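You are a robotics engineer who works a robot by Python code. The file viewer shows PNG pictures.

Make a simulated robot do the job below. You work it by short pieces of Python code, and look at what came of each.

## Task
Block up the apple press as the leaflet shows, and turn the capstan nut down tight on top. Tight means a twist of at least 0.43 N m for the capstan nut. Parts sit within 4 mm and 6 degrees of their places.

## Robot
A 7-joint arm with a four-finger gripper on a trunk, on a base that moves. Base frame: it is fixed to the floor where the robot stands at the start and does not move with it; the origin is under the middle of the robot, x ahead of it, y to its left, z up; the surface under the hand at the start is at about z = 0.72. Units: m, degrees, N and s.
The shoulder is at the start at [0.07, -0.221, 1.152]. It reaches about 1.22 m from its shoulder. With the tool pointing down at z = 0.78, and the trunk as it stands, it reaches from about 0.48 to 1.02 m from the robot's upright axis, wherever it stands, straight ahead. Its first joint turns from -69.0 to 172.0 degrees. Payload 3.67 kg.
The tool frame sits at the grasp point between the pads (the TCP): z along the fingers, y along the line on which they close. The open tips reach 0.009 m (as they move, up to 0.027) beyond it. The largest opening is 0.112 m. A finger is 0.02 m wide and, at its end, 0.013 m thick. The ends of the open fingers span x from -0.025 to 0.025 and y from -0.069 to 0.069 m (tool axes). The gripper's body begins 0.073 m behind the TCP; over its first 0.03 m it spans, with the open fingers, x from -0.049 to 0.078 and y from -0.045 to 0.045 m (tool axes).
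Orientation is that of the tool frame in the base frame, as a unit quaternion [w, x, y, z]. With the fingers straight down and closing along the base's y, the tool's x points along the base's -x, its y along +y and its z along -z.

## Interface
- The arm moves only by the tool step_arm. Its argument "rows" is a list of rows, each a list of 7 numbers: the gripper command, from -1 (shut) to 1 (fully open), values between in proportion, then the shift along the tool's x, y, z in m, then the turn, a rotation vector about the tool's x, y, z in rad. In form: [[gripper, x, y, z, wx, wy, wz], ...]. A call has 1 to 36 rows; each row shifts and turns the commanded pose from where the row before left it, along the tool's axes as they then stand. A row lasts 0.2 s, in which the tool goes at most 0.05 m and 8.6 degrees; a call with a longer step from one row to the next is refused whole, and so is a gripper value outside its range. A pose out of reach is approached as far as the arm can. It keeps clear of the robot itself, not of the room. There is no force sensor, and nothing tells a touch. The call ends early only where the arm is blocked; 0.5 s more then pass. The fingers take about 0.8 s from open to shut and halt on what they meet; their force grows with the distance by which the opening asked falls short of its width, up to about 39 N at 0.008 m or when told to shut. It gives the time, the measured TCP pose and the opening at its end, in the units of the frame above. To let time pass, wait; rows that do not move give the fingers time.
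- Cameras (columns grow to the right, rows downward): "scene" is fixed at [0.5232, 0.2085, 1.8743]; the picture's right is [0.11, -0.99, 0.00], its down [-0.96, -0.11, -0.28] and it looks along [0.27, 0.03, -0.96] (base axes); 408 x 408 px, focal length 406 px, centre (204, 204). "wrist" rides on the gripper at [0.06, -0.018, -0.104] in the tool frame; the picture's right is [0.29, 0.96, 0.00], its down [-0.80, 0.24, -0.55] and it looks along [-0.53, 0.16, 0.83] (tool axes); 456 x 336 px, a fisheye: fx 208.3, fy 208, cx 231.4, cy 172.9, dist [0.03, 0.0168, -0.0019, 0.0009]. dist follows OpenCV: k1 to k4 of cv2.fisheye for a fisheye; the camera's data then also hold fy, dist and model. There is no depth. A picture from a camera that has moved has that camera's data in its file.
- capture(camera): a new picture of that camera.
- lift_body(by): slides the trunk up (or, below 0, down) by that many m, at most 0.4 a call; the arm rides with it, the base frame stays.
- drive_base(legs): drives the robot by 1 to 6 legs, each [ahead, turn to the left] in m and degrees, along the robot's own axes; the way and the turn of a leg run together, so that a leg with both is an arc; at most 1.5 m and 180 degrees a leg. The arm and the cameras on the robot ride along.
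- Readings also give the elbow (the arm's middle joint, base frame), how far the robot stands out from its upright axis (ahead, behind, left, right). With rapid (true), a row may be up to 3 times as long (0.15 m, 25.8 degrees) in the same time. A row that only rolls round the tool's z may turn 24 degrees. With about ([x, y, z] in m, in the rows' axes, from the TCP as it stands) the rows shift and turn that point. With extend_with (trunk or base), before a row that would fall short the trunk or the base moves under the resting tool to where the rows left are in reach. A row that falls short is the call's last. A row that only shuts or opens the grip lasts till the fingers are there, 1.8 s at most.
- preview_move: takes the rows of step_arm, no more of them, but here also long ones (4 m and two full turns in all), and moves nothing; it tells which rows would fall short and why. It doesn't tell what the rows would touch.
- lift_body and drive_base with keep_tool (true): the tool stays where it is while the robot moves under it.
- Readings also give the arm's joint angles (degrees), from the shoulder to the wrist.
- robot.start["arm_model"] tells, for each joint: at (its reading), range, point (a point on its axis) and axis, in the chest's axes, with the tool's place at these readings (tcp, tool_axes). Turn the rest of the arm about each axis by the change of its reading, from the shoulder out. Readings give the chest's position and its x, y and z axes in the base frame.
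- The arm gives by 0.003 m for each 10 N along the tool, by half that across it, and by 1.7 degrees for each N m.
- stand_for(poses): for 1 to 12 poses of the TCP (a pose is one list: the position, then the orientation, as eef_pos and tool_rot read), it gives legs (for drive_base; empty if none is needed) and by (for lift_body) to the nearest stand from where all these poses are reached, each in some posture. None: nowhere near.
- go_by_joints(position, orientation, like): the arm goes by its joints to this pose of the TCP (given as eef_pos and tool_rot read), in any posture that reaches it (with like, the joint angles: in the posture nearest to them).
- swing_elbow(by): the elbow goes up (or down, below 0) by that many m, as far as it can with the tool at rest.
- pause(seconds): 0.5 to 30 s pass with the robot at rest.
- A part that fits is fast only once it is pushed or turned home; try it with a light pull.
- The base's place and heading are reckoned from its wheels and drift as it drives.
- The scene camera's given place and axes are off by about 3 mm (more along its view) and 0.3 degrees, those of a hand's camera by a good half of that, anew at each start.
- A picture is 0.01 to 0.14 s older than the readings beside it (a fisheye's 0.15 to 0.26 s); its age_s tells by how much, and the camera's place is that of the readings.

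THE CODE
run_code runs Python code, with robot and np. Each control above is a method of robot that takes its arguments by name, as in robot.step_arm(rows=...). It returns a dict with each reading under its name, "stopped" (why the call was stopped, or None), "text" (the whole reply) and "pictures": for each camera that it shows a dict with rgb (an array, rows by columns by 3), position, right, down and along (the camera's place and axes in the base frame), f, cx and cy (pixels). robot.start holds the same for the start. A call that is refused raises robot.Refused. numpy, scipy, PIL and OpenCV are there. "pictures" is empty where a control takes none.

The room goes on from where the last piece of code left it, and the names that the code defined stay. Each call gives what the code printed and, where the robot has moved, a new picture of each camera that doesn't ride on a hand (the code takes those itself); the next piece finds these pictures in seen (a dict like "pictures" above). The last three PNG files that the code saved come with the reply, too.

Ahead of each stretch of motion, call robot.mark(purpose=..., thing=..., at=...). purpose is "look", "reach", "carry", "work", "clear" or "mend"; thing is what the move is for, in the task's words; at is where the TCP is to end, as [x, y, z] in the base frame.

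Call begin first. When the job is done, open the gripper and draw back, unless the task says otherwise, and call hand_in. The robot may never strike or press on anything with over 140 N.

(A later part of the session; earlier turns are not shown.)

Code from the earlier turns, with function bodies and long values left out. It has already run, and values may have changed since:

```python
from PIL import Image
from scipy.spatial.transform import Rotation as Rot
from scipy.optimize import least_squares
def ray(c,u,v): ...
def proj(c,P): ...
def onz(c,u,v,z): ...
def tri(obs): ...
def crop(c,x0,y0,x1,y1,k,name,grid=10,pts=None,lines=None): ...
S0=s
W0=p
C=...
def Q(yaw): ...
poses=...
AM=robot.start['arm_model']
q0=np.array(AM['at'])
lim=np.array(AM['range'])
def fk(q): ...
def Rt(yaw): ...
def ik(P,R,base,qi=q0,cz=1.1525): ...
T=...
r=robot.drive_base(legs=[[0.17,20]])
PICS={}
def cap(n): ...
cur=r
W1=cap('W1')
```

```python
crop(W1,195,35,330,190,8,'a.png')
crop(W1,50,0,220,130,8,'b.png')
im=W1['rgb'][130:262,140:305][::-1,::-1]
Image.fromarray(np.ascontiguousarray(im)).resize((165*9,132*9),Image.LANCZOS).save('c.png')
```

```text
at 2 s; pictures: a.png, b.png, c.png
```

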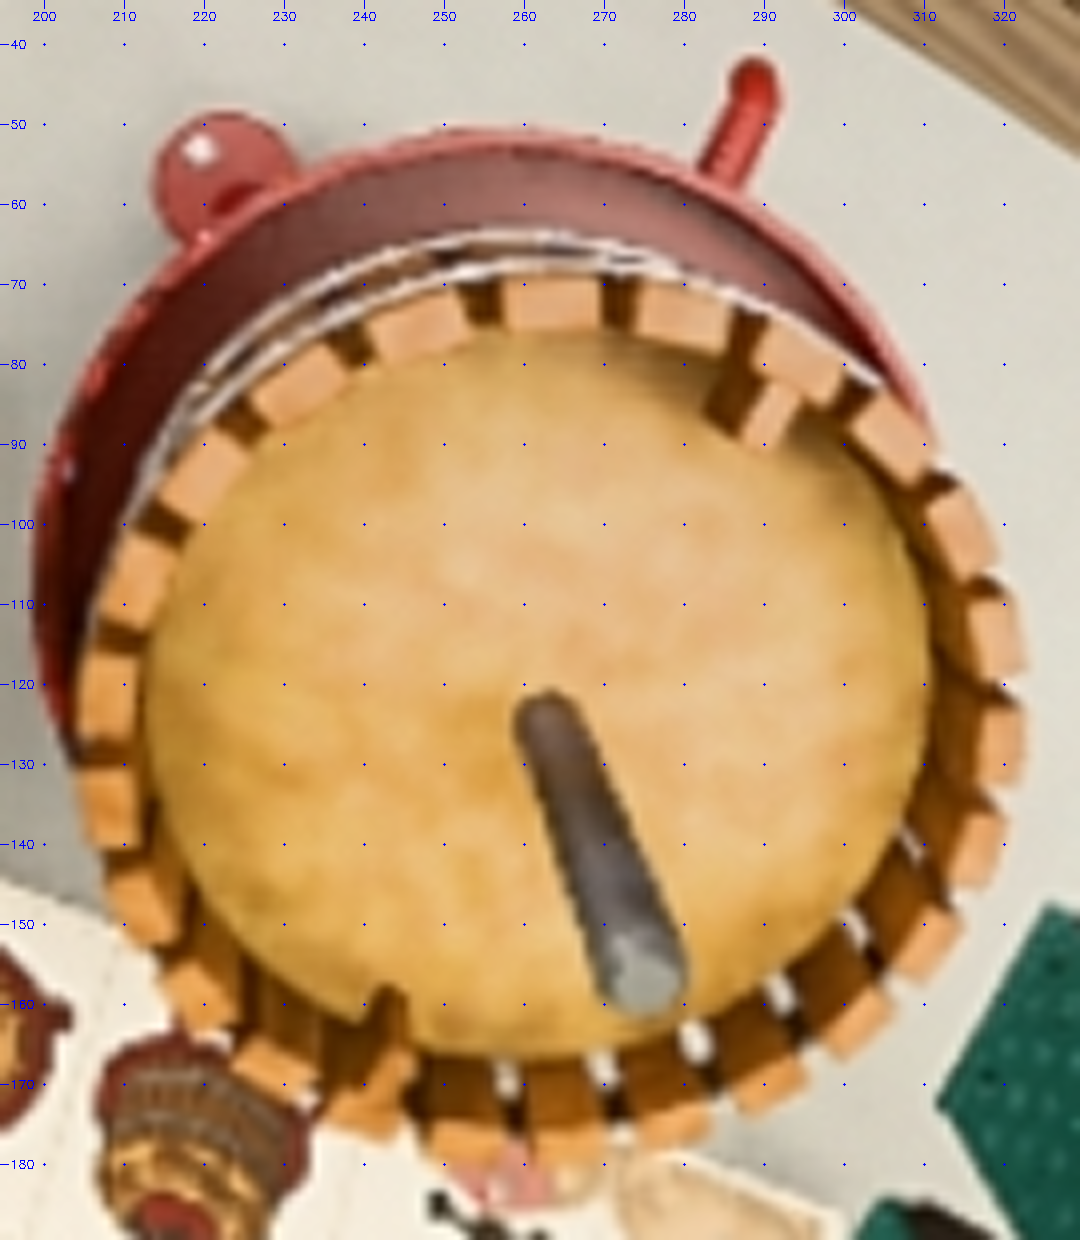

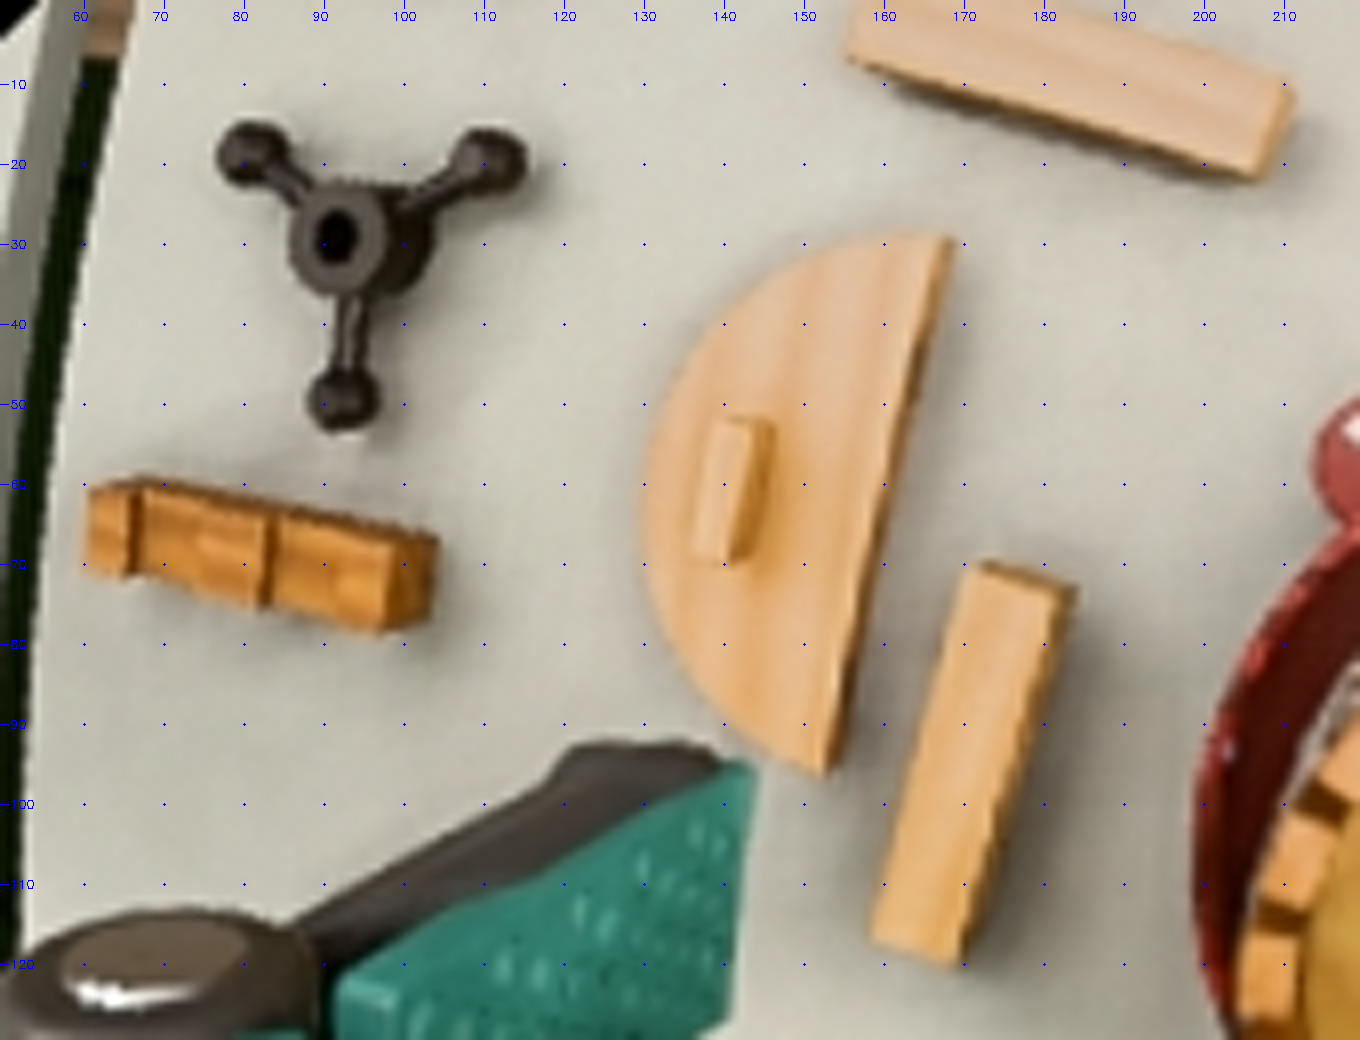

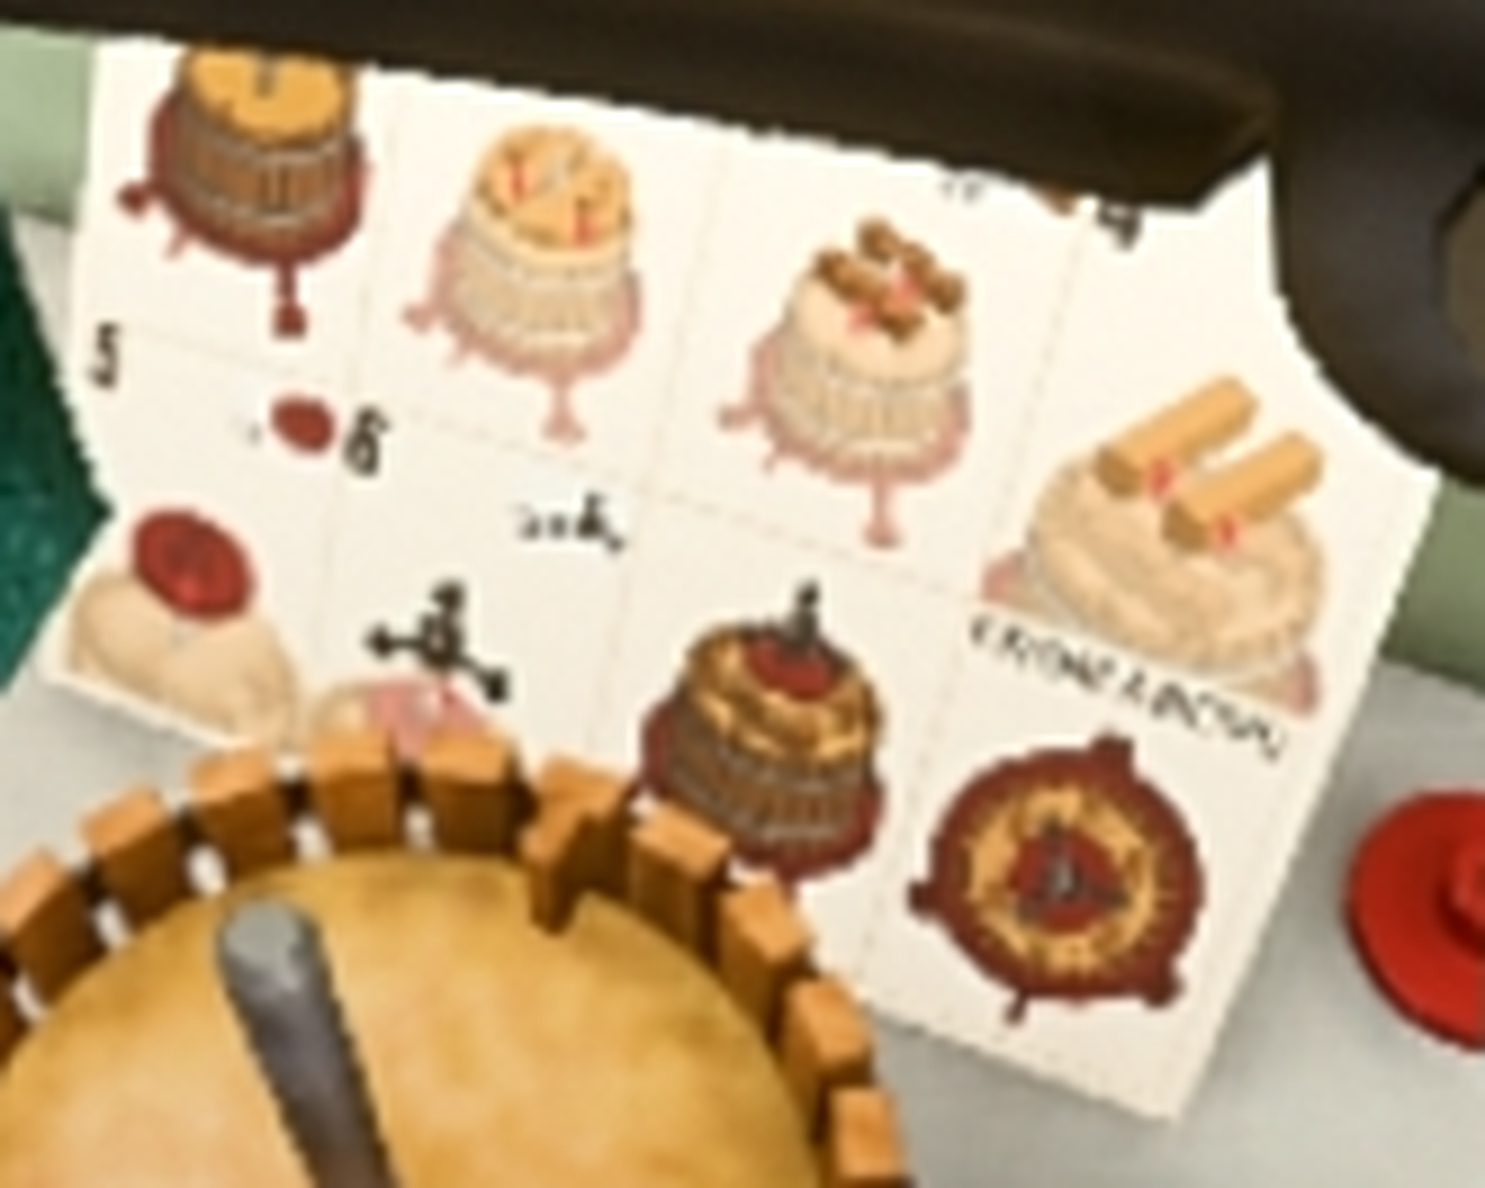

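```python
PICS['S0']=S0;PICS['W0']=W0;W0['tcp']=np.array([0.6348,0.0122,1.1455]);W0['q']=np.array([0,0,1.,0])
def qR(q): return Rot.from_quat([q[1],q[2],q[3],q[0]]).as_matrix()
PAR={};PRI={}
def par(n,v,sig=None):
    PAR[n]=np.atleast_1d(np.array(v,float)).copy()
    if sig is not None: PRI[n]=(PAR[n].copy(),np.broadcast_to(np.array(sig,float),PAR[n].shape))
par('scene',np.zeros(6),[.005,.005,.005,.006,.006,.007])
par('mount',np.zeros(6),[.0015]*3+[.003]*3)
par('d_W0',np.zeros(6),[.004,.004,.001,.002,.002,.005])
def cam(n,P=None):
    P=P or PAR;c=dict(PICS[n]);R=np.stack([c['right'],c['down'],c['along']],1);p=np.array(c['position'],float)
    u_,_,vt=np.linalg.svd(R);R=u_@vt
    if n[0]=='S':
        x=P['scene'];p=p+x[:3];R=Rot.from_rotvec(x[3:]).as_matrix()@R
    else:
        x=P['mount'];p=p+R@x[:3];R=R@Rot.from_rotvec(x[3:]).as_matrix()
        if 'd_'+n in P:
            x=P['d_'+n];D=Rot.from_rotvec(x[3:]).as_matrix();p=c['tcp']+D@(p-c['tcp'])+x[:3];R=D@R
    c['position']=p;c['right'],c['down'],c['along']=R.T;return c
OBS=[]  # (pic, fn(P)->Nx3, uv Nx2, sigma, label, normals or None)
def obs(pic,fn,uv,sig=0.5,label='',nrm=None): OBS.append((pic,fn,np.atleast_2d(np.array(uv,float)),sig,label,nrm))
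def pt(name,init=None,**views):
    if name not in PAR:
        par(name,init if init is not None else tri([(cam(k),*v) for k,v in views.items()])[0])
    for k,v in views.items(): obs(k,lambda P,n=name:P[n][None],v,0.5,name)
def solve(free=None,verbose=True):
    keys=[k for k in PAR if free is None or k in free];sz=[len(PAR[k]) for k in keys]
    def unp(x):
        P=dict(PAR);i=0
        for k,n in zip(keys,sz):P[k]=x[i:i+n];i+=n
        return P
    def parts(P):
        cs={};out=[]
        for pic,fn,uv,sig,l,nrm in OBS:
            if pic not in cs:cs[pic]=cam(pic,P)
            d=proj(cs[pic],fn(P))-uv
            out.append(d.ravel() if nrm is None else (d*nrm).sum(1))
        return out
    def f(x):
        P=unp(x);return np.concatenate([o/O[3] for o,O in zip(parts(P),OBS)]+[(P[k]-PRI[k][0])/PRI[k][1] for k in keys if k in PRI])
    o=least_squares(f,np.concatenate([PAR[k] for k in keys]),loss='soft_l1',f_scale=1.5,x_scale='jac')
    PAR.update({k:v.copy() for k,v in unp(o.x).items()})
    sd=np.sqrt(np.diag(np.linalg.pinv(o.jac.T@o.jac)));SD=unp(sd)
    if verbose:
        for k in keys: print(k,PAR[k],'+-',SD[k])
        print([(O[0],O[4],round(float(np.sqrt((r**2).mean())),2)) for r,O in zip(parts(PAR),OBS) if np.sqrt((r**2).mean())>0.7])
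def loc(pose,L):
    L=np.atleast_2d(np.array(L,float));c,s_=np.cos(pose[2]),np.sin(pose[2])
    return np.stack([pose[0]+c*L[:,0]-s_*L[:,1],pose[1]+s_*L[:,0]+c*L[:,1],L[:,2]],1)
par('press',[0.785,0.353,np.radians(12)]);par('rim',[0.096,0.9]);par('sptop',[1.0]);par('pulp',[0.87])
ang=np.pi+np.arange(24)*np.pi/12
stv=lambda P:loc(P['press'],np.stack([P['rim'][0]*np.cos(ang),P['rim'][0]*np.sin(ang),np.full(24,P['rim'][1])],1))
obs('W1',stv,[(294,79.5),(279.7,73.8),(263.3,72.2),(246.8,75),(232,82.5),(220,93.5),(211.7,107),(207.8,121.5),(208,135.5),(212.3,148.3),(219.3,159),(228.7,168),(239.5,174.5),(252.3,177.3),(265,177.5),(278.3,175.5),(290.8,171),(300.8,163),(310,152.8),(316.7,140.5),(319.5,127.3),(319,113.8),(314.7,100.5),(306,89)],0.5,'staves')
obs('S0',stv,[(161,242),(171,239.5),(180,235),(187.8,228),(193,219.5),(195.8,210),(196,199.8),(193.8,190.5),(189,182.5),(182.3,176),(174,171),(165,168.3),(155.2,168.2),(145.7,170.3),(137,175),(129,181.3),(123.7,189.3),(120.3,198.5),(119.7,208),(121,217.5),(125.3,226.2),(132,233.7),(140.7,239),(150.5,242)],0.5,'staves')
obs('W0',lambda P:stv(P)[[0,23,22,21,20,19]],[(359,170),(368.5,168),(376.2,170.5),(381.8,175.8),(385,182),(385.7,189)],1.0,'staves')
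ax=lambda k:(lambda P:loc(P['press'],[0,0,P[k][0]]))
obs('W1',ax('sptop'),(275,157.3),0.5,'top');obs('S0',ax('sptop'),(153.7,193.3),0.5,'top')
obs('W1',ax('pulp'),(263,125),0.7,'pulp');obs('S0',ax('pulp'),(159,206.3),0.7,'pulp')
Wv={'P1 near+y':(209.3,9.5),'P1 far+y':(205,20.7),'P1 far-y':(155.3,6.3),'A far':(152,96),'A near':(166.5,28.7),'nut':(91.8,29),'ball1':(92.5,49.5),'ball2':(110.5,19.7),'bolt':(219.3,53),
'P2 far+y':(168,120),'P2 far-y':(158.3,116.8),'P2 near-y':(170.3,71.3),'P2 near+y':(181.3,74.5),'Ahandle near':(141.7,52)}
for k,(a,b) in C.items():
    if k in Wv: pt(k,S0=a,W0=b,W1=Wv[k])
pt('Ahandle far',S0=(264.3,201),W1=(138.3,69.6))
solve()
```

```text
scene [-0.     -0.0112  0.0007  0.0008  0.0001 -0.0134] +- [0.0033 0.0038 0.0045 0.0036 0.0031 0.0037]
mount [0.0006 0.0002 0.0002 0.0005 0.0023 0.0003] +- [0.0015 0.0015 0.0015 0.0026 0.0029 0.0028]
d_W0 [ 0.0024  0.001   0.0075  0.0018 -0.0005 -0.0173] +- [0.0018 0.0022 0.0021 0.0024 0.002  0.0042]
press [0.7789 0.3338 0.2032] +- [0.0019 0.002  0.0035]
rim [0.0926 0.9402] +- [0.0008 0.0034]
sptop [1.0279] +- [0.0029]
pulp [0.9162] +- [0.0046]
P1 near+y [0.6641 0.1279 0.7668] +- [0.0021 0.0023 0.0058]
P1 far+y [0.6905 0.1347 0.7729] +- [0.0021 0.0022 0.0057]
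P1 far-y [0.7208 0.0182 0.7619] +- [0.0022 0.0028 0.006 ]
A far [0.9086 0.1195 0.7564] +- [0.0034 0.0025 0.0064]
A near [0.7506 0.0687 0.7572] +- [0.0023 0.0025 0.0063]
nut [ 0.838  -0.1051  0.759 ] +- [0.0029 0.0037 0.0062]
P2 far+y [0.9353 0.1874 0.7671] +- [0.0036 0.0024 0.0064]
P2 far-y [0.9451 0.1605 0.7616] +- [0.0037 0.0024 0.0065]
P2 near-y [0.8313 0.1288 0.7564] +- [0.0028 0.0023 0.0063]
P2 near+y [0.8209 0.1568 0.7637] +- [0.0027 0.0023 0.0063]
Ahandle near [0.8241 0.0497 0.7732] +- [0.0028 0.0027 0.0062]
ball1 [ 0.8872 -0.0872  0.747 ] +- [0.0033 0.0037 0.0065]
ball2 [ 0.7977 -0.072   0.7508] +- [0.0027 0.0035 0.0062]
bolt [0.7327 0.1998 0.749 ] +- [0.0022 0.0022 0.0061]
Ahandle far [0.8672 0.0583 0.7593] +- [0.0041 0.0035 0.0112]
[('W0', 'staves', 3.77), ('W1', 'P1 near+y', 0.81)]
at 2 s; pictures: none, as the robot has not moved
```

```python
par('drift',np.zeros(3),[.015,.015,.03])
par('d_W0',np.zeros(6),[.001,.001,.001,.002,.002,.002])
par('scene',np.zeros(6),[.003,.003,.005,.005,.005,.005])
_cam=cam
def cam(n,P=None):
    P=P or PAR;c=_cam(n,P)
    if n[0]=='S' or n=='W0':
        x=P['drift'];D=Rot.from_rotvec([0,0,x[2]]).as_matrix();o=np.array([0.8,0.2,0])
        c['position']=D@(c['position']-o)+o+[x[0],x[1],0]
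        for k in('right','down','along'):c[k]=D@c[k]
    return c
solve()
crop(cam('W0'),330,140,400,210,12,'a.png',pts=stv(PAR))
```

```text
scene [-0.0025 -0.0072  0.0026 -0.0027  0.0017  0.0012] +- [0.0028 0.0044 0.0053 0.0033 0.0028 0.0039]
mount [0.0008 0.0006 0.0007 0.0011 0.0016 0.0027] +- [0.0016 0.0015 0.0016 0.0026 0.0027 0.0031]
d_W0 [ 0.0003  0.0004  0.0078  0.0029 -0.0005 -0.0007] +- [0.001  0.0011 0.0021 0.0031 0.002  0.002 ]
press [0.7794 0.3345 0.2002] +- [0.002  0.0022 0.0037]
rim [0.0928 0.9392] +- [0.0009 0.0038]
sptop [1.0272] +- [0.0032]
pulp [0.915] +- [0.005]
P1 near+y [0.6634 0.1279 0.7628] +- [0.0023 0.0024 0.0064]
P1 far+y [0.69   0.1346 0.7689] +- [0.0022 0.0023 0.0063]
P1 far-y [0.7202 0.0171 0.7573] +- [0.0023 0.003  0.0066]
A far [0.9097 0.1186 0.7518] +- [0.0035 0.0025 0.0071]
A near [0.7504 0.0679 0.7526] +- [0.0024 0.0027 0.0069]
nut [ 0.8382 -0.1079  0.7537] +- [0.003  0.0041 0.0069]
P2 far+y [0.9367 0.1869 0.7631] +- [0.0038 0.0023 0.0069]
P2 far-y [0.9465 0.1597 0.7573] +- [0.0039 0.0024 0.0071]
P2 near-y [0.8319 0.1282 0.7519] +- [0.0029 0.0024 0.007 ]
P2 near+y [0.8215 0.1565 0.7594] +- [0.0028 0.0023 0.0069]
Ahandle near [0.8246 0.0485 0.7684] +- [0.0029 0.0028 0.0068]
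ball1 [ 0.8879 -0.09    0.7415] +- [0.0034 0.004  0.0072]
ball2 [ 0.7976 -0.0743  0.7455] +- [0.0028 0.0038 0.0069]
bolt [0.7326 0.2    0.7453] +- [0.0023 0.0023 0.0067]
Ahandle far [0.8682 0.0568 0.7536] +- [0.0043 0.0037 0.0118]
drift [ 0.0033 -0.0044 -0.0186] +- [0.0022 0.0028 0.0041]
[('W0', 'staves', 3.81), ('W1', 'P1 near+y', 0.8)]
at 2 s; pictures: a.png
```

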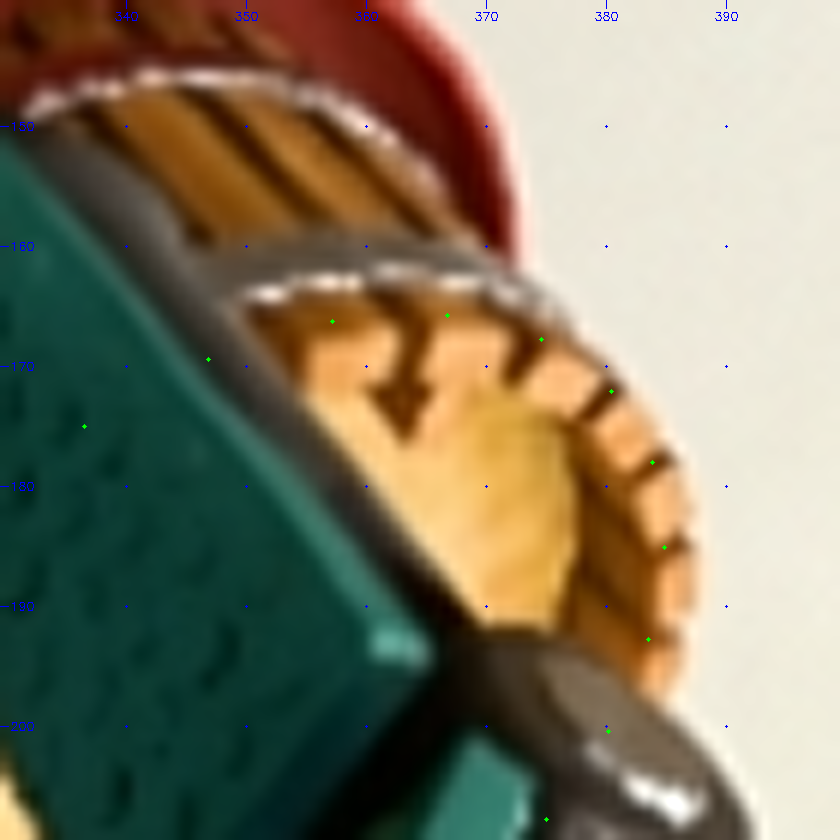

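```python
OBS[2]=('W0',lambda P:stv(P)[[1,0,23,22,21,20]],OBS[2][2],0.6,'staves',None)
solve()
```

```text
scene [-0.0003 -0.0043  0.0027 -0.003   0.0027 -0.0044] +- [0.0024 0.0035 0.0052 0.003  0.0027 0.004 ]
mount [ 0.0008  0.0001  0.0004 -0.0009  0.0027  0.0002] +- [0.0016 0.0015 0.0015 0.0025 0.0029 0.0026]
d_W0 [ 0.      0.0003  0.0025  0.001  -0.0022  0.0004] +- [0.001  0.001  0.0014 0.0021 0.0025 0.0019]
press [0.7788 0.3337 0.2025] +- [0.0019 0.0021 0.0034]
rim [0.0923 0.9418] +- [0.0008 0.0035]
sptop [1.0289] +- [0.0031]
pulp [0.9177] +- [0.0048]
P1 near+y [0.6642 0.1259 0.7543] +- [0.0021 0.0023 0.006 ]
P1 far+y [0.691  0.133  0.7601] +- [0.0021 0.0023 0.0059]
P1 far-y [0.7218 0.0149 0.7518] +- [0.0023 0.0029 0.0066]
A far [0.9124 0.1183 0.7457] +- [0.0034 0.0025 0.0066]
A near [0.7521 0.0661 0.7457] +- [0.0023 0.0026 0.0066]
nut [ 0.84   -0.1086  0.7521] +- [0.0029 0.004  0.0066]
P2 far+y [0.9396 0.1873 0.7564] +- [0.0038 0.0024 0.007 ]
P2 far-y [0.9492 0.1599 0.7513] +- [0.0038 0.0024 0.0066]
P2 near-y [0.8344 0.1274 0.7443] +- [0.0028 0.0024 0.0065]
P2 near+y [0.824 0.156 0.751] +- [0.0028 0.0023 0.0068]
Ahandle near [0.8268 0.0471 0.7628] +- [0.0028 0.0028 0.0065]
ball1 [ 0.8897 -0.0904  0.7399] +- [0.0033 0.0039 0.0068]
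ball2 [ 0.7995 -0.0756  0.7428] +- [0.0027 0.0036 0.0066]
bolt [0.734  0.1996 0.7349] +- [0.0022 0.0022 0.0064]
Ahandle far [0.8701 0.0562 0.7505] +- [0.0043 0.0036 0.0117]
drift [ 0.0026 -0.0059 -0.0098] +- [0.002  0.0025 0.0038]
[]
at 2 s; pictures: none, as the robot has not moved
```

```python
G=lambda gap: float(np.clip(gap/0.112*2-1,-1,1))
CMD={'p':np.array(cur['eef_pos']),'R':qR(cur['tool_rot']),'g':1.0}
def yawof(R): return np.degrees(np.arctan2(-R[1,0],-R[0,0]))
def torows(poses,p=None,R=None):
    p=CMD['p'] if p is None else p;R=CMD['R'] if R is None else R;rows=[]
    for P,Rn,g in poses:
        rows.append([float(g),*map(float,R.T@(P-p)),*map(float,Rot.from_matrix(R.T@Rn).as_rotvec())]);p,R=P,Rn
    return rows
def plan(way,yaw=None,g=None,v=0.04,rad=0.06,yint=(0,1),gint=(0,0.7),dyaw=None,wmax=8.0,Rend=None,nmin=2):
    W=[CMD['p']]+[np.array(w,float) for w in way];pts=[W[0]]
    for i in range(1,len(W)-1):
        a,b,c=W[i-1:i+2];la,lc=np.linalg.norm(a-b),np.linalg.norm(c-b)
        A=b+(a-b)/la*min(rad,la*(0.9 if i==1 else .5));Cc=b+(c-b)/lc*min(rad,lc*(0.9 if i==len(W)-2 else .5))
        pts+=[(1-t)**2*A+2*t*(1-t)*b+t*t*Cc for t in np.linspace(0,1,12)]
    pts.append(W[-1]);pts=np.array(pts);sl=np.r_[0,np.cumsum(np.linalg.norm(np.diff(pts,axis=0),axis=1)+1e-9)]
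    y0=yawof(CMD['R'])
    if dyaw is None: dyaw=0 if yaw is None else (yaw-y0+180)%360-180
    Re=Rt(y0+dyaw) if Rend is None else Rend
    res=Rot.from_matrix(Re@(Rot.from_euler('z',dyaw,degrees=True).as_matrix()@CMD['R']).T).as_rotvec()
    g=CMD['g'] if g is None else g
    for n in range(nmin,200):
        sp=np.minimum(1,np.minimum(np.arange(1,n+1)/2.5,np.arange(n,0,-1)/3.0));u=np.cumsum(sp)/sp.sum();tt=np.arange(1,n+1)/n
        out=[]
        for ui,ti in zip(u,tt):
            P=np.array([np.interp(ui*sl[-1],sl,pts[:,k]) for k in range(3)])
            f=np.clip((ui-yint[0])/(yint[1]-yint[0]),0,1);h=np.clip((ui-gint[0])/(gint[1]-gint[0]),0,1)
            out.append((P,Rot.from_rotvec(res*f).as_matrix()@Rot.from_euler('z',dyaw*f,degrees=True).as_matrix()@CMD['R'],CMD['g']+(g-CMD['g'])*h))
        rr=np.array(torows(out))
        if np.linalg.norm(rr[:,1:4],axis=1).max()<=v and np.degrees(np.linalg.norm(rr[:,4:],axis=1).max())<=wmax: return out
def state(r=None):
    r=r or cur;R=qR(r['tool_rot']);e=np.degrees(Rot.from_matrix(R@CMD['R'].T).as_rotvec())
    print('t',r['time_s'],'pos',r['eef_pos'],'err mm',np.round((np.array(r['eef_pos'])-CMD['p'])*1000,1),'yaw %.2f'%yawof(R),'roterr',np.round(e,2),'gap',r['finger_gap'],'q',r['joint angles'],'stopped',r['stopped'])
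def run(poses,show=True):
    global cur
    for i in range(0,len(poses),36):
        ch=poses[i:i+36];cur=robot.step_arm(rows=torows(ch))
        CMD['p'],CMD['R'],CMD['g']=ch[-1]
        if cur['stopped']:
            print(cur['text']);state();CMD['p']=np.array(cur['eef_pos']);CMD['R']=qR(cur['tool_rot']);raise RuntimeError('stopped')
    if show:state()
def prev(poses):
    print(len(poses),'rows;',robot.preview_move(rows=torows(poses[:36]))['text'])
def grip(g): run([(CMD['p'],CMD['R'],g)])
def shot(n,name='wrist.png'):
    w=cap(n);par('d_'+n,np.zeros(6),[.0005]*3+[.0015]*3);Image.fromarray(w['rgb']).resize((1368,1008),Image.LANCZOS).save(name);return w
par('d_W1',np.zeros(6),[.0005]*3+[.0015]*3)
pl=plan([[0.82,0.09,1.03],[0.846,0.054,0.84]],yaw=18,g=G(0.045),rad=0.12)
prev(pl)
run(pl)
W2=shot('W2')
```

```text
12 rows; every row is in reach
t 4.3 pos [0.8464, 0.0546, 0.8365] err mm [ 0.4  0.6 -3.5] yaw 18.06 roterr [0.06 0.36 0.06] gap 0.0452 q [135.7, 4.4, 5.1, 116.8, -18.7, -20.4, 19.8] stopped None
at 4 s; pictures: scene, wrist.png
```

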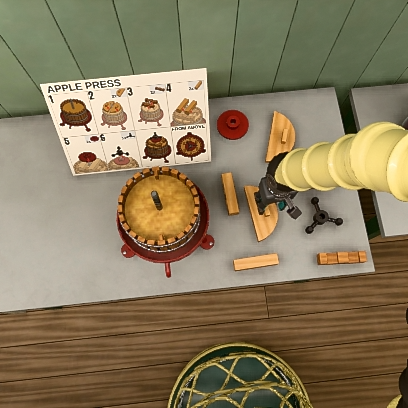

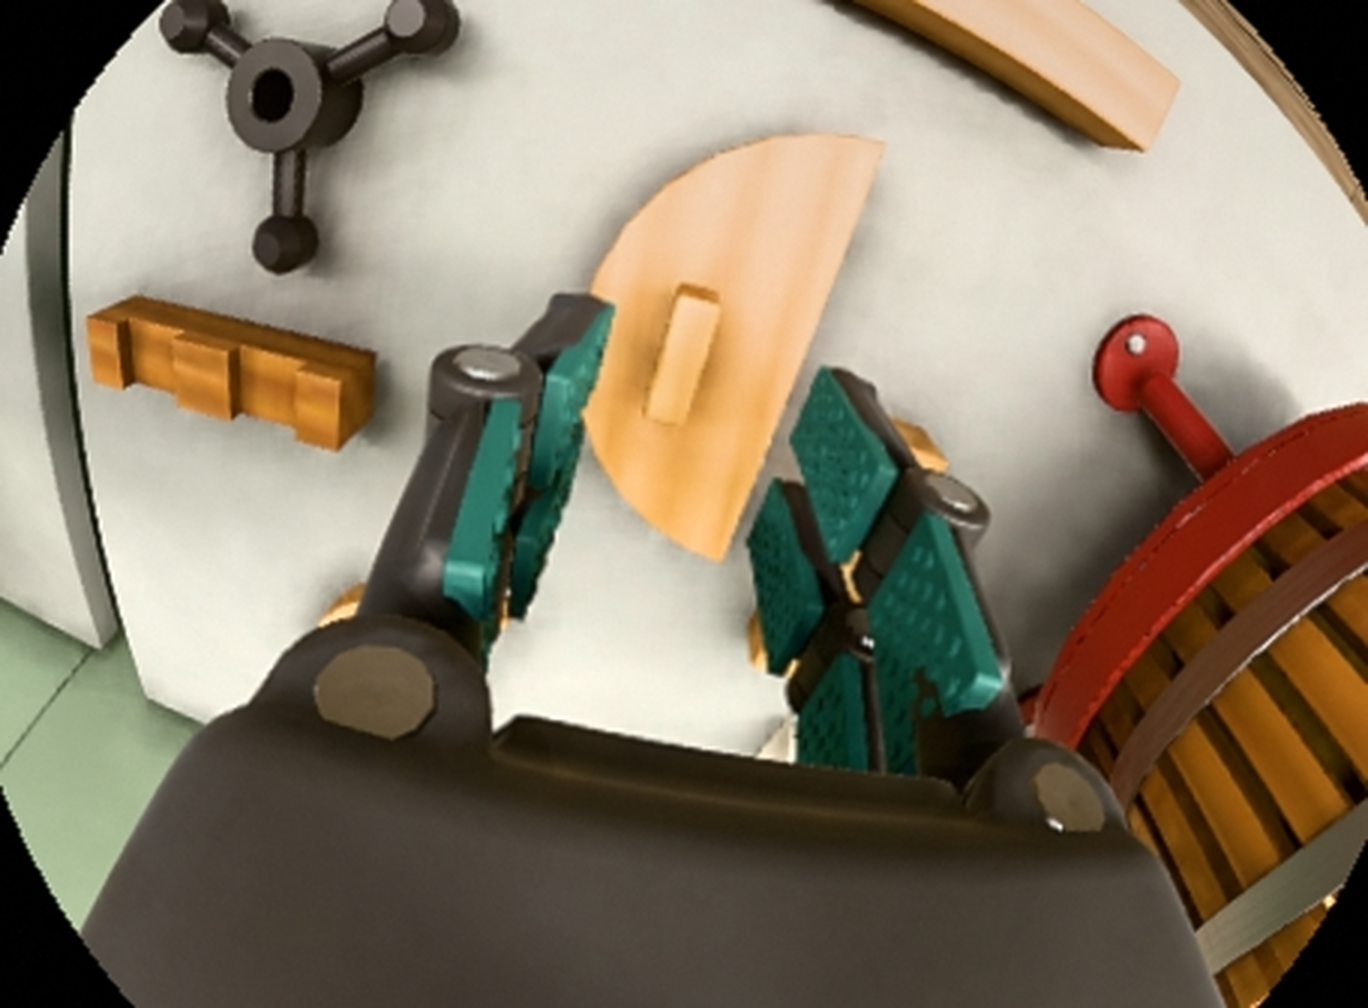

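```python
PICS['S2']=seen['scene']
print(W2['position'],W2['age_s'])
crop(W2,180,35,310,200,7,'a.png')
crop(W2,20,0,160,160,7,'b.png')
crop(PICS['S2'],290,180,380,280,10,'c.png')
```

```text
[0.7952 0.0187 0.9426] 0.235
at 4 s; pictures: a.png, b.png, c.png
```

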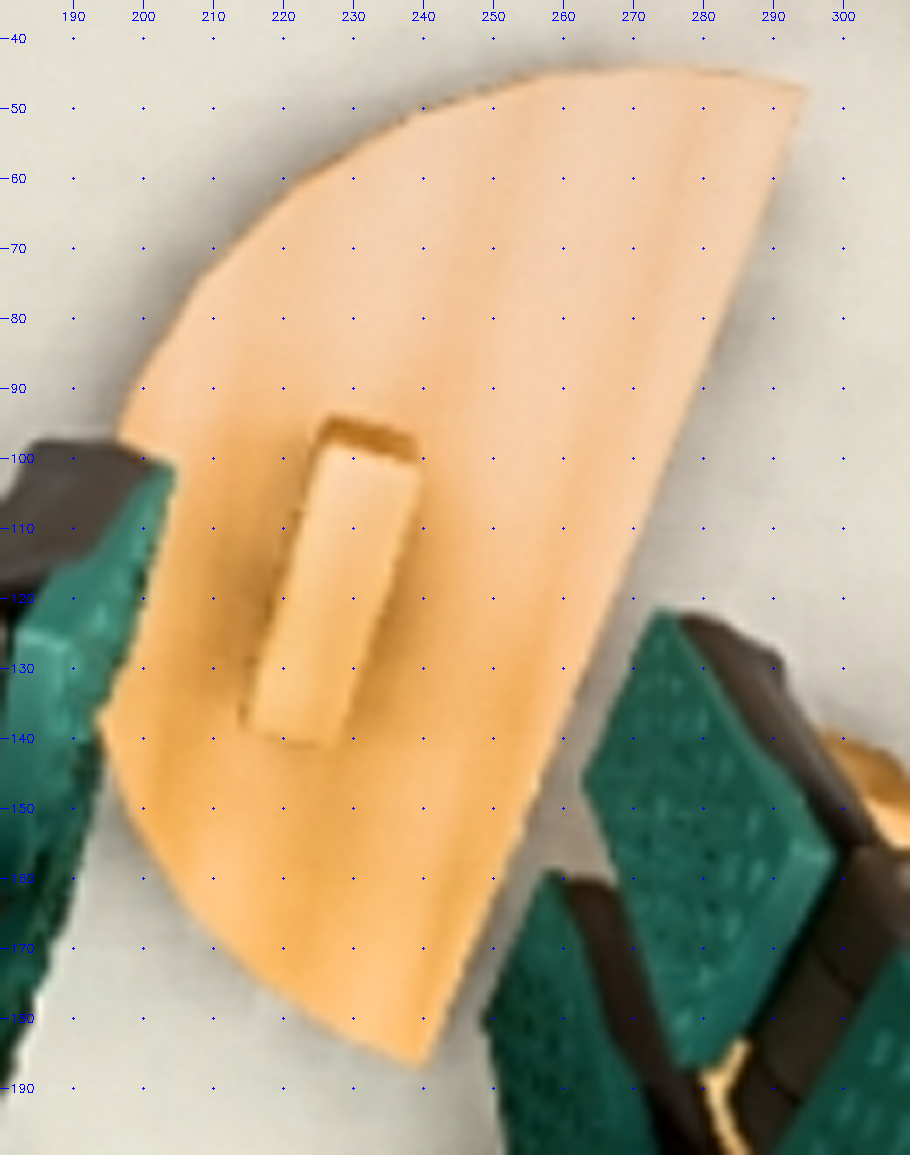

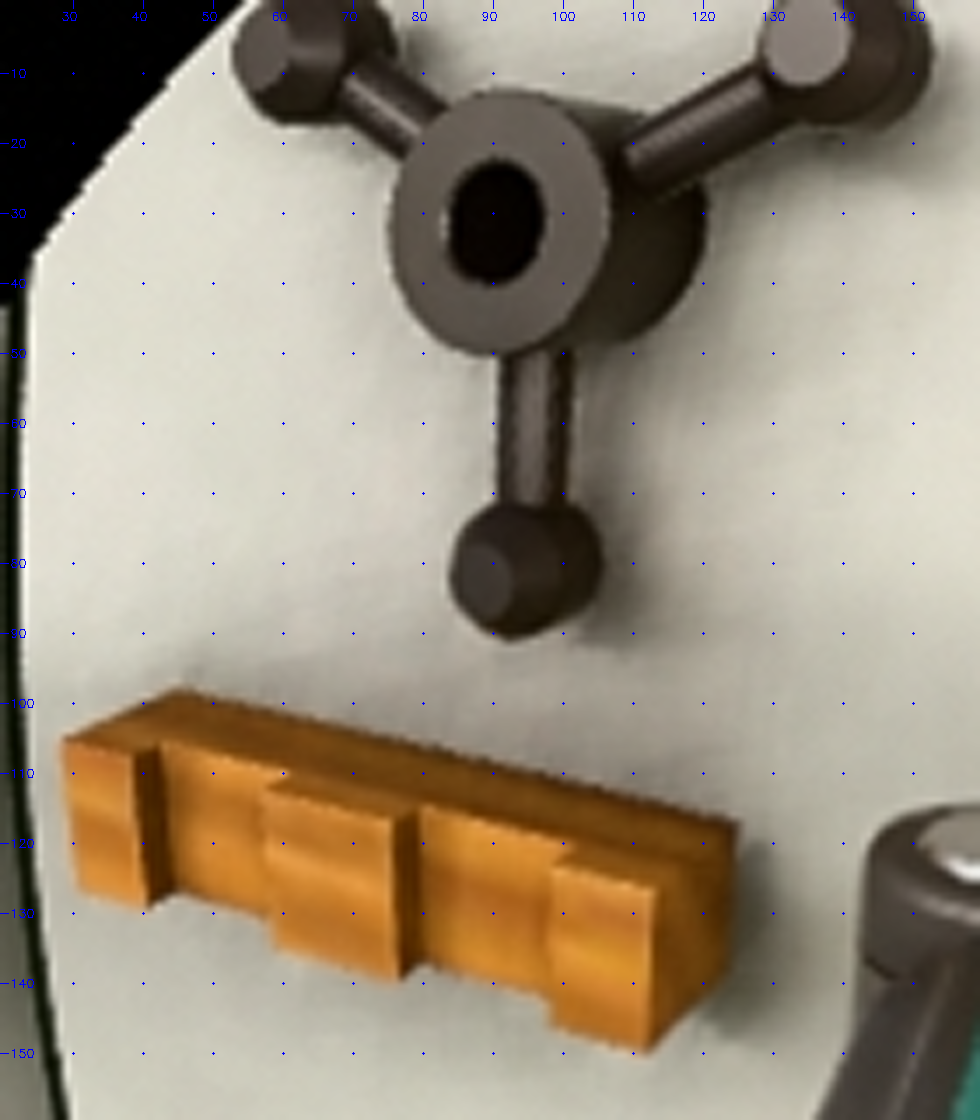

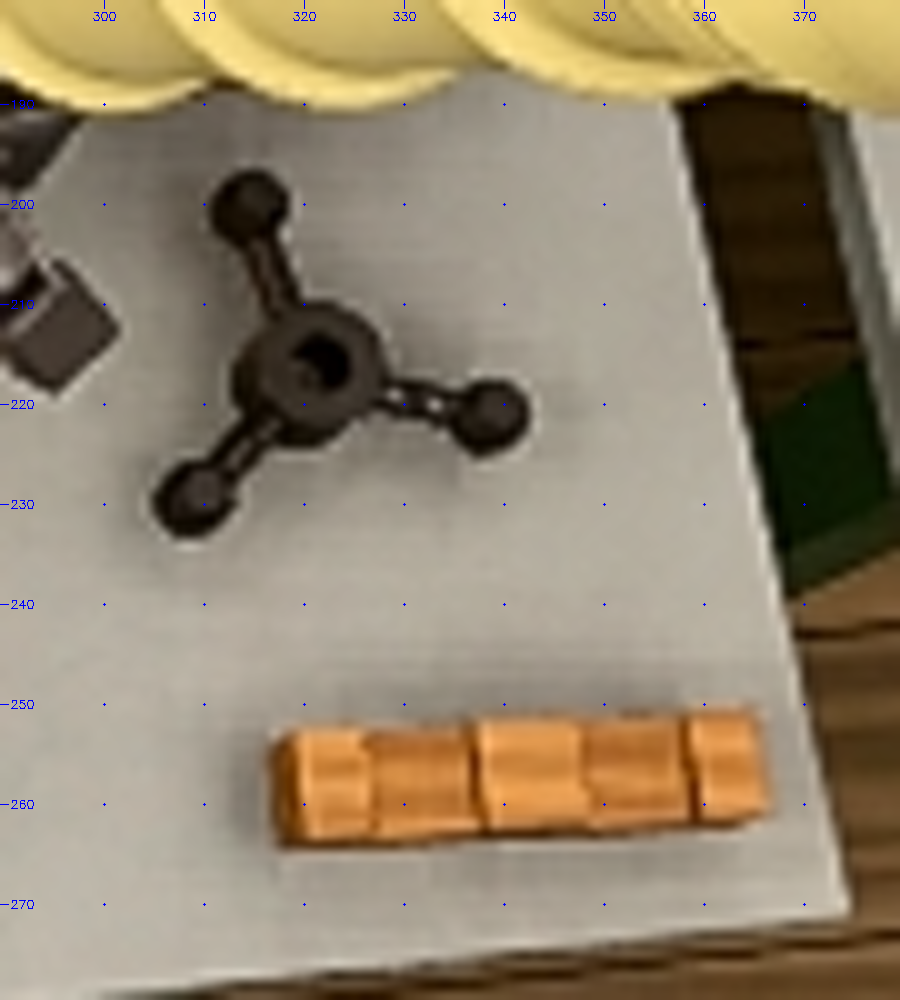

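```python
drop=[k for k in list(PAR) if k.startswith(('P1 ','P2 ','A far','A near','Ahandle'))]
OBS[:]=[o for o in OBS if o[4] not in drop]
for k in drop: del PAR[k]
par('zt',[0.725],.02)
par('board',[0.084,0.069,0.012]) # half chord, depth of bow, thickness
par('handle',[0.02,0.006,0.04,0.018]) # half len, half wid, offset from straight edge, height
par('nb',[0.06,0.014,0.03,0.014,0.042,0.007]) # half len, half wid, h, notch in, notch out, notch depth
par('pb',[0.06,0.014,0.025])
par('A',[0.832,0.092,np.radians(18)]);par('B',[1.085,0.055,np.radians(-5.5)])
par('N1',[0.95,-0.095,np.radians(105)]);par('N2',[0.728,-0.165,np.radians(100)])
par('P1',[0.693,0.07,np.radians(104)]);par('P2',[0.886,0.158,np.radians(15.5)])
def zb(P,n): return P[n][3] if len(P[n])>3 else P['zt'][0]
def bc(n,sx,top=1): return lambda P:loc(P[n],[sx*P['board'][0],0,zb(P,n)+top*P['board'][2]])
def hc(n,sx,sy,top=1): return lambda P:loc(P[n],[sx*P['handle'][0],-P['handle'][2]+sy*P['handle'][1],zb(P,n)+P['board'][2]+top*P['handle'][3]])
def pc(n,sx,sy,top=1): return lambda P:loc(P[n],[sx*P['pb'][0],sy*P['pb'][1],zb(P,n)+top*P['pb'][2]])
def nc(n,ix,sy,lv=2): # ix: +-1 inner notch edge, +-2 outer, +-3 end ; lv 0 bottom,1 notch floor,2 top
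    return lambda P:loc(P[n],[np.sign(ix)*P['nb'][[3,4,0][abs(ix)-1]],sy*P['nb'][1],zb(P,n)+[0,P['nb'][2]-P['nb'][5],P['nb'][2]][lv]])
def O(fn,label,sig=0.5,**v):
    for k,uv in v.items(): obs(k,fn,uv,sig,label)
O(bc('A',1),'A+',S0=(244,185.5),W0=(240.8,178.5),W1=(152,96),W2=(240.2,187.5))
O(bc('A',-1),'A-',S0=(258.3,240.5),W0=(240.5,124.5),W1=(166.5,28.7),W2=(295,47.2))
O(bc('A',-1,0),'A-b',W1=(168.8,29.3),W0=(240,122.5))
O(bc('B',1),'B+',S0=(274,110.5),W0=(199.5,227.5));O(bc('B',-1),'B-',S0=(265.5,160.5),W0=(214.8,194))
O(hc('A',-1,-1),'h',W2=(225.2,97.6),W1=(139.7,51.6));O(hc('A',-1,1),'h',W2=(239.7,101.2),W1=(144,52.3))
O(hc('A',1,-1),'h',W2=(214.6,139.2),W1=(136.2,69.3));O(hc('A',1,1),'h',W2=(227.5,141.8),W1=(140.5,70))
O(hc('A',-1,-1,0),'hb',W2=(226.3,93.8));O(hc('A',-1,1,0),'hb',W2=(239.2,97),W1=(146.7,52.5))
for (n,sx,sy),k in {('P1',1,1):'P1 near+y',('P1',-1,1):'P1 near-y',('P1',1,-1):'P1 far+y',('P1',-1,-1):'P1 far-y',('P2',1,1):'P2 far+y',('P2',1,-1):'P2 far-y',('P2',-1,-1):'P2 near-y',('P2',-1,1):'P2 near+y'}.items():
    O(pc(n,sx,sy),k,S0=C[k][0],W0=C[k][1],**({'W1':Wv[k]} if k in Wv else {}))
O(pc('P1',1,1),'P1',W2=(393,27.5));O(pc('P1',1,-1),'P1',W2=(381,50));O(pc('P1',1,-1,0),'P1b',W2=(366,47.7))
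O(pc('P2',-1,1,0),'P2b',W1=(184.3,72.8))
for ix,sy,lv,uv in [(-3,1,2,(28.5,105)),(-2,1,2,(38.3,107)),(-1,1,2,(57.3,112)),(1,1,2,(75.5,116.5)),(2,1,2,(98.3,123)),(3,1,2,(113.3,126.5)),(-3,-1,2,(30.3,127)),(-2,-1,2,(40.3,129.2)),(-1,-1,2,(58.7,135)),(1,-1,2,(76.5,139.8)),(2,-1,2,(98.3,146)),(3,-1,2,(112.3,150.2)),(-3,1,0,(45,97.8)),(3,1,0,(125.5,117)),(-2,1,1,(42.5,105.5)),(1,1,1,(79.5,114.3)),(-2,-1,1,(44.3,127)),(1,-1,1,(80,137.5))]:
    O(nc('N1',ix,sy,lv),'N1',W2=uv)
O(nc('N1',-3,1),'N1',W1=(61,60.7),W0=(145,169.3));O(nc('N1',-3,-1),'N1',W1=(60,70.8),W0=(146.3,177),S0=(341,171));O(nc('N1',3,-1),'N1',W1=(97.3,78.7),W0=(187.3,177.2),S0=(298,178.3));O(nc('N1',3,1),'N1',W1=(98.7,67.5),S0=(299.5,187.7));O(nc('N1',3,1,0),'N1',W1=(104.3,66.3),W0=(188,163.7))
O(nc('N2',3,1),'N2',S2=(320,263.5),W0=(178.3,91.5));O(nc('N2',3,-1),'N2',S2=(319.2,252.5),W0=(176.8,103));O(nc('N2',-3,1),'N2',S2=(366.5,261.3));O(nc('N2',-3,-1),'N2',S2=(365.5,250.5))
pt('nut',W2=(90.3,31.2));pt('bolt',W2=(378.2,114.3));pt('ball1',W2=(94.5,80.8))
solve()
# finger tips in tool frame
def tipz(c,u,v,y):
    R=qR(c['q']);p=R.T@(c['position']-c['tcp']);d=R.T@ray(c,u,v);return p+d*(y-p[1])/d[1]
c=cam('W2')
for uv,y in [((204.5,101.3),-.0226),((273.3,121.3),.0226),((262.7,146),.0226),((257.7,159),.0226),((248.5,180),.0226)]: print(tipz(c,*uv,y))
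c=cam('W1')
for uv,y in [((143.7,95.5),-.056),((326,147.7),.056),((311.5,172.5),.056)]: print(tipz(c,*uv,y))
```

```text
scene [-0.0004 -0.004   0.0059 -0.0003  0.0022 -0.0023] +- [0.0023 0.003  0.0034 0.0027 0.0025 0.0034]
mount [ 0.0006  0.0001  0.0005 -0.0044  0.0051 -0.0015] +- [0.0015 0.0014 0.0015 0.0025 0.0028 0.0024]
d_W0 [ 0.      0.0003  0.0013  0.0015 -0.0005  0.0001] +- [0.001  0.001  0.001  0.0022 0.0019 0.0019]
press [0.7799 0.3363 0.207 ] +- [0.0018 0.0018 0.0033]
rim [0.0931 0.9388] +- [0.0005 0.0023]
sptop [1.0261] +- [0.0023]
pulp [0.9147] +- [0.0038]
nut [ 0.8442 -0.1088  0.7465] +- [0.0019 0.0024 0.0032]
ball1 [ 0.894  -0.0902  0.7338] +- [0.0024 0.0025 0.0038]
ball2 [ 0.8032 -0.0758  0.7366] +- [0.0022 0.0023 0.0043]
bolt [0.7364 0.2019 0.7271] +- [0.0019 0.002  0.0022]
drift [ 0.0023 -0.0075 -0.0064] +- [0.0016 0.0018 0.003 ]
d_W1 [ 0.0002  0.0004 -0.0007  0.0007 -0.0002  0.0011] +- [0.0005 0.0006 0.0007 0.0014 0.0013 0.0014]
d_W2 [-0.0002 -0.0004  0.0002 -0.0007 -0.0002 -0.0003] +- [0.0005 0.0006 0.0005 0.0015 0.0014 0.0013]
zt [0.7176] +- [0.0021]
board [0.0856 0.2276 0.0198] +- [0.0005 0.     0.0015]
handle [0.0212 0.0065 0.0417 0.0186] +- [0.0003 0.0002 0.0004 0.0012]
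nb [0.065  0.015  0.0311 0.0141 0.0461 0.0077] +- [0.0004 0.0002 0.0007 0.0003 0.0005 0.0006]
pb [0.0614 0.0143 0.0293] +- [0.0004 0.0003 0.0011]
A [0.8366 0.0937 0.3251] +- [0.0018 0.0018 0.0047]
B [ 1.0878  0.0527 -0.0961] +- [0.0025 0.0022 0.0103]
N1 [ 0.9555 -0.1019  1.8579] +- [0.002  0.002  0.0046]
N2 [ 0.7317 -0.1693  1.713 ] +- [0.0019 0.0021 0.01  ]
P1 [0.6948 0.071  1.824 ] +- [0.0017 0.0018 0.007 ]
P2 [0.8897 0.1601 0.2686] +- [0.002  0.0019 0.0078]
[('W0', 'P2 near-y', 0.88)]
[ 0.0301 -0.0226  0.0039]
[0.0252 0.0226 0.0225]
[0.0058 0.0226 0.0231]
[-0.0045  0.0226  0.022 ]
[-0.024   0.0226  0.0223]
[ 0.0232 -0.056   0.01  ]
[0.0249 0.056  0.0057]
[0.0053 0.056  0.0062]
at 4 s; pictures: none, as the robot has not moved
```

```python
def unloc(pose,Pw):
    Pw=np.atleast_2d(Pw);c,s_=np.cos(pose[2]),np.sin(pose[2]);d=Pw[:,:2]-pose[:2]
    return np.stack([c*d[:,0]+s_*d[:,1],-s_*d[:,0]+c*d[:,1],Pw[:,2]],1)
c=cam('W2');zb_=PAR['zt'][0]+PAR['board'][2]
arc=unloc(PAR['A'],[onz(c,*uv,zb_) for uv in [(295,47.2),(277,44),(258,44.8),(240,50.5),(222,60.5),(208,74),(196.5,96),(193.5,137),(199,152),(207,165),(217,175),(229,183),(240.2,187.5)]])
o=least_squares(lambda x:np.hypot(arc[:,0]-x[0],arc[:,1]-x[1])-x[2],[0,0.01,0.086]);print(o.x,o.fun*1000);print(arc)
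c=cam('W1')
for uv in [(257,76),(269.7,76),(257.5,68.7),(269.5,68.5),(211.5,116.3),(211.5,127),(204.3,126.5),(315.3,109.5),(316.5,118),(316.5,123),(286.8,88.8),(290.7,91.3),(291,82),(295,84.3)]:
    q=unloc(PAR['press'],onz(c,*uv,PAR['rim'][1]))[0];print(uv,q,np.hypot(*q[:2]))
for uv in [(212.3,120),(310.7,118),(262,166.5),(285,161.5),(302,143),(225,153)]:
    q=unloc(PAR['press'],onz(c,*uv,PAR['pulp'][0]))[0];print('pulp',uv,q,np.hypot(*q[:2]))
print(unloc(PAR['press'],[onz(c,*uv,1.02) for uv in [(269,155),(280.5,154)]]))
```

```text
[-0.0005  0.0089  0.0859] [-0.3595 -0.2465  0.1756 -0.0117  0.4969  0.6314 -0.3323 -0.3563 -0.5122
 -0.0535  0.0844  0.352   0.1318]
[[-0.0856  0.0001  0.7374]
 [-0.0821 -0.0171  0.7374]
 [-0.0753 -0.0336  0.7374]
 [-0.065  -0.0478  0.7374]
 [-0.0512 -0.061   0.7374]
 [-0.0351 -0.0704  0.7374]
 [-0.011  -0.076   0.7374]
 [ 0.0338 -0.0694  0.7374]
 [ 0.0502 -0.0598  0.7374]
 [ 0.0644 -0.0473  0.7374]
 [ 0.0747 -0.0326  0.7374]
 [ 0.0822 -0.0156  0.7374]
 [ 0.085  -0.0003  0.7374]]
(257, 76) [-0.0717 -0.0521  0.9388] 0.08862405932631413
(269.7, 76) [-0.0802 -0.0355  0.9388] 0.08767639570314223
(257.5, 68.7) [-0.0816 -0.0564  0.9388] 0.09922151943687746
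(269.5, 68.5) [-0.0899 -0.041   0.9388] 0.09880722984045333
(211.5, 116.3) [ 0.014  -0.0875  0.9388] 0.08859662414481444
(211.5, 127) [ 0.0307 -0.0806  0.9388] 0.08625783337939633
(204.3, 126.5) [ 0.0345 -0.0915  0.9388] 0.0977842014515709
(315.3, 109.5) [-0.0693  0.0557  0.9388] 0.08889817086652442
(316.5, 118) [-0.0582  0.0659  0.9388] 0.08793205678412289
(316.5, 123) [-0.051   0.071   0.9388] 0.08739721240236348
(286.8, 88.8) [-0.0752 -0.0032  0.9388] 0.07529626342860042
(290.7, 91.3) [-0.0748  0.0042  0.9388] 0.07487651017952908
(291, 82) [-0.0874 -0.0027  0.9388] 0.08748585608961265
(295, 84.3) [-0.0874  0.0046  0.9388] 0.08752443481550928
pulp (212.3, 120) [ 0.0278 -0.0824  0.9147] 0.0870196805845519
pulp (310.7, 118) [-0.0503  0.0693  0.9147] 0.08568552474379604
pulp (262, 166.5) [0.0745 0.039  0.9147] 0.08409129419761115
pulp (285, 161.5) [0.0458 0.074  0.9147] 0.08707105947694764
pulp (302, 143) [-0.002   0.0822  0.9147] 0.08223331672360165
pulp (225, 153) [ 0.0773 -0.0371  0.9147] 0.08572428709362401
[[ 0.0031 -0.0062  1.02  ]
 [-0.0045  0.0067  1.02  ]]
at 4 s; pictures: none, as the robot has not moved
```

```python
def tipx(c,u,v,x):
    R=qR(c['q']);p=R.T@(c['position']-c['tcp']);d=R.T@ray(c,u,v);return p+d*(x-p[0])/d[0]
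for x in (0.026,0.03):
  for n,uvs in [('W1',[(68,120.5),(381,203),(125,230.5),(356,265.5)]),('W2',[(164,121),(318,165)])]:
    print(x,n,[tipx(cam(n),*uv,x) for uv in uvs])
PAR['board'][1]=0.077
hA=loc(PAR['A'],[0,-PAR['handle'][2],0])[0];print(hA)
robot.mark(purpose='reach',thing='half board',at=[float(hA[0]),float(hA[1]),0.768])
# start the rows from the measured pose: shows whether a call starts from the reading or from the old aim
pl=plan([[hA[0],hA[1],0.80],[hA[0],hA[1],0.7715]],yaw=np.degrees(PAR['A'][2]),g=G(0.034),v=0.03)
run(pl)
W3=shot('W3')
```

```text
0.026 W1 [array([ 0.026 , -0.066 , -0.0431]), array([ 0.026 ,  0.0656, -0.0443]), array([ 0.026 , -0.0268, -0.079 ]), array([ 0.026 ,  0.0277, -0.0787])]
0.026 W2 [array([ 0.026 , -0.0356, -0.0258]), array([ 0.026 ,  0.0361, -0.0266])]
0.03 W1 [array([ 0.03  , -0.06  , -0.0502]), array([ 0.03  ,  0.0558, -0.0512]), array([ 0.03  , -0.0255, -0.0818]), array([ 0.03  ,  0.0224, -0.0816])]
0.03 W2 [array([ 0.03  , -0.0335, -0.035 ]), array([ 0.03  ,  0.0299, -0.0358])]
[0.8499 0.0542 0.    ]
t 5.7 pos [0.8495, 0.0553, 0.77] err mm [-0.4  1.1 -1.5] yaw 18.64 roterr [0.06 0.36 0.01] gap 0.0345 q [128.4, 3.0, 4.0, 114.4, -19.0, -15.1, 19.6] stopped None
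at 6 s; pictures: scene, wrist.png
```

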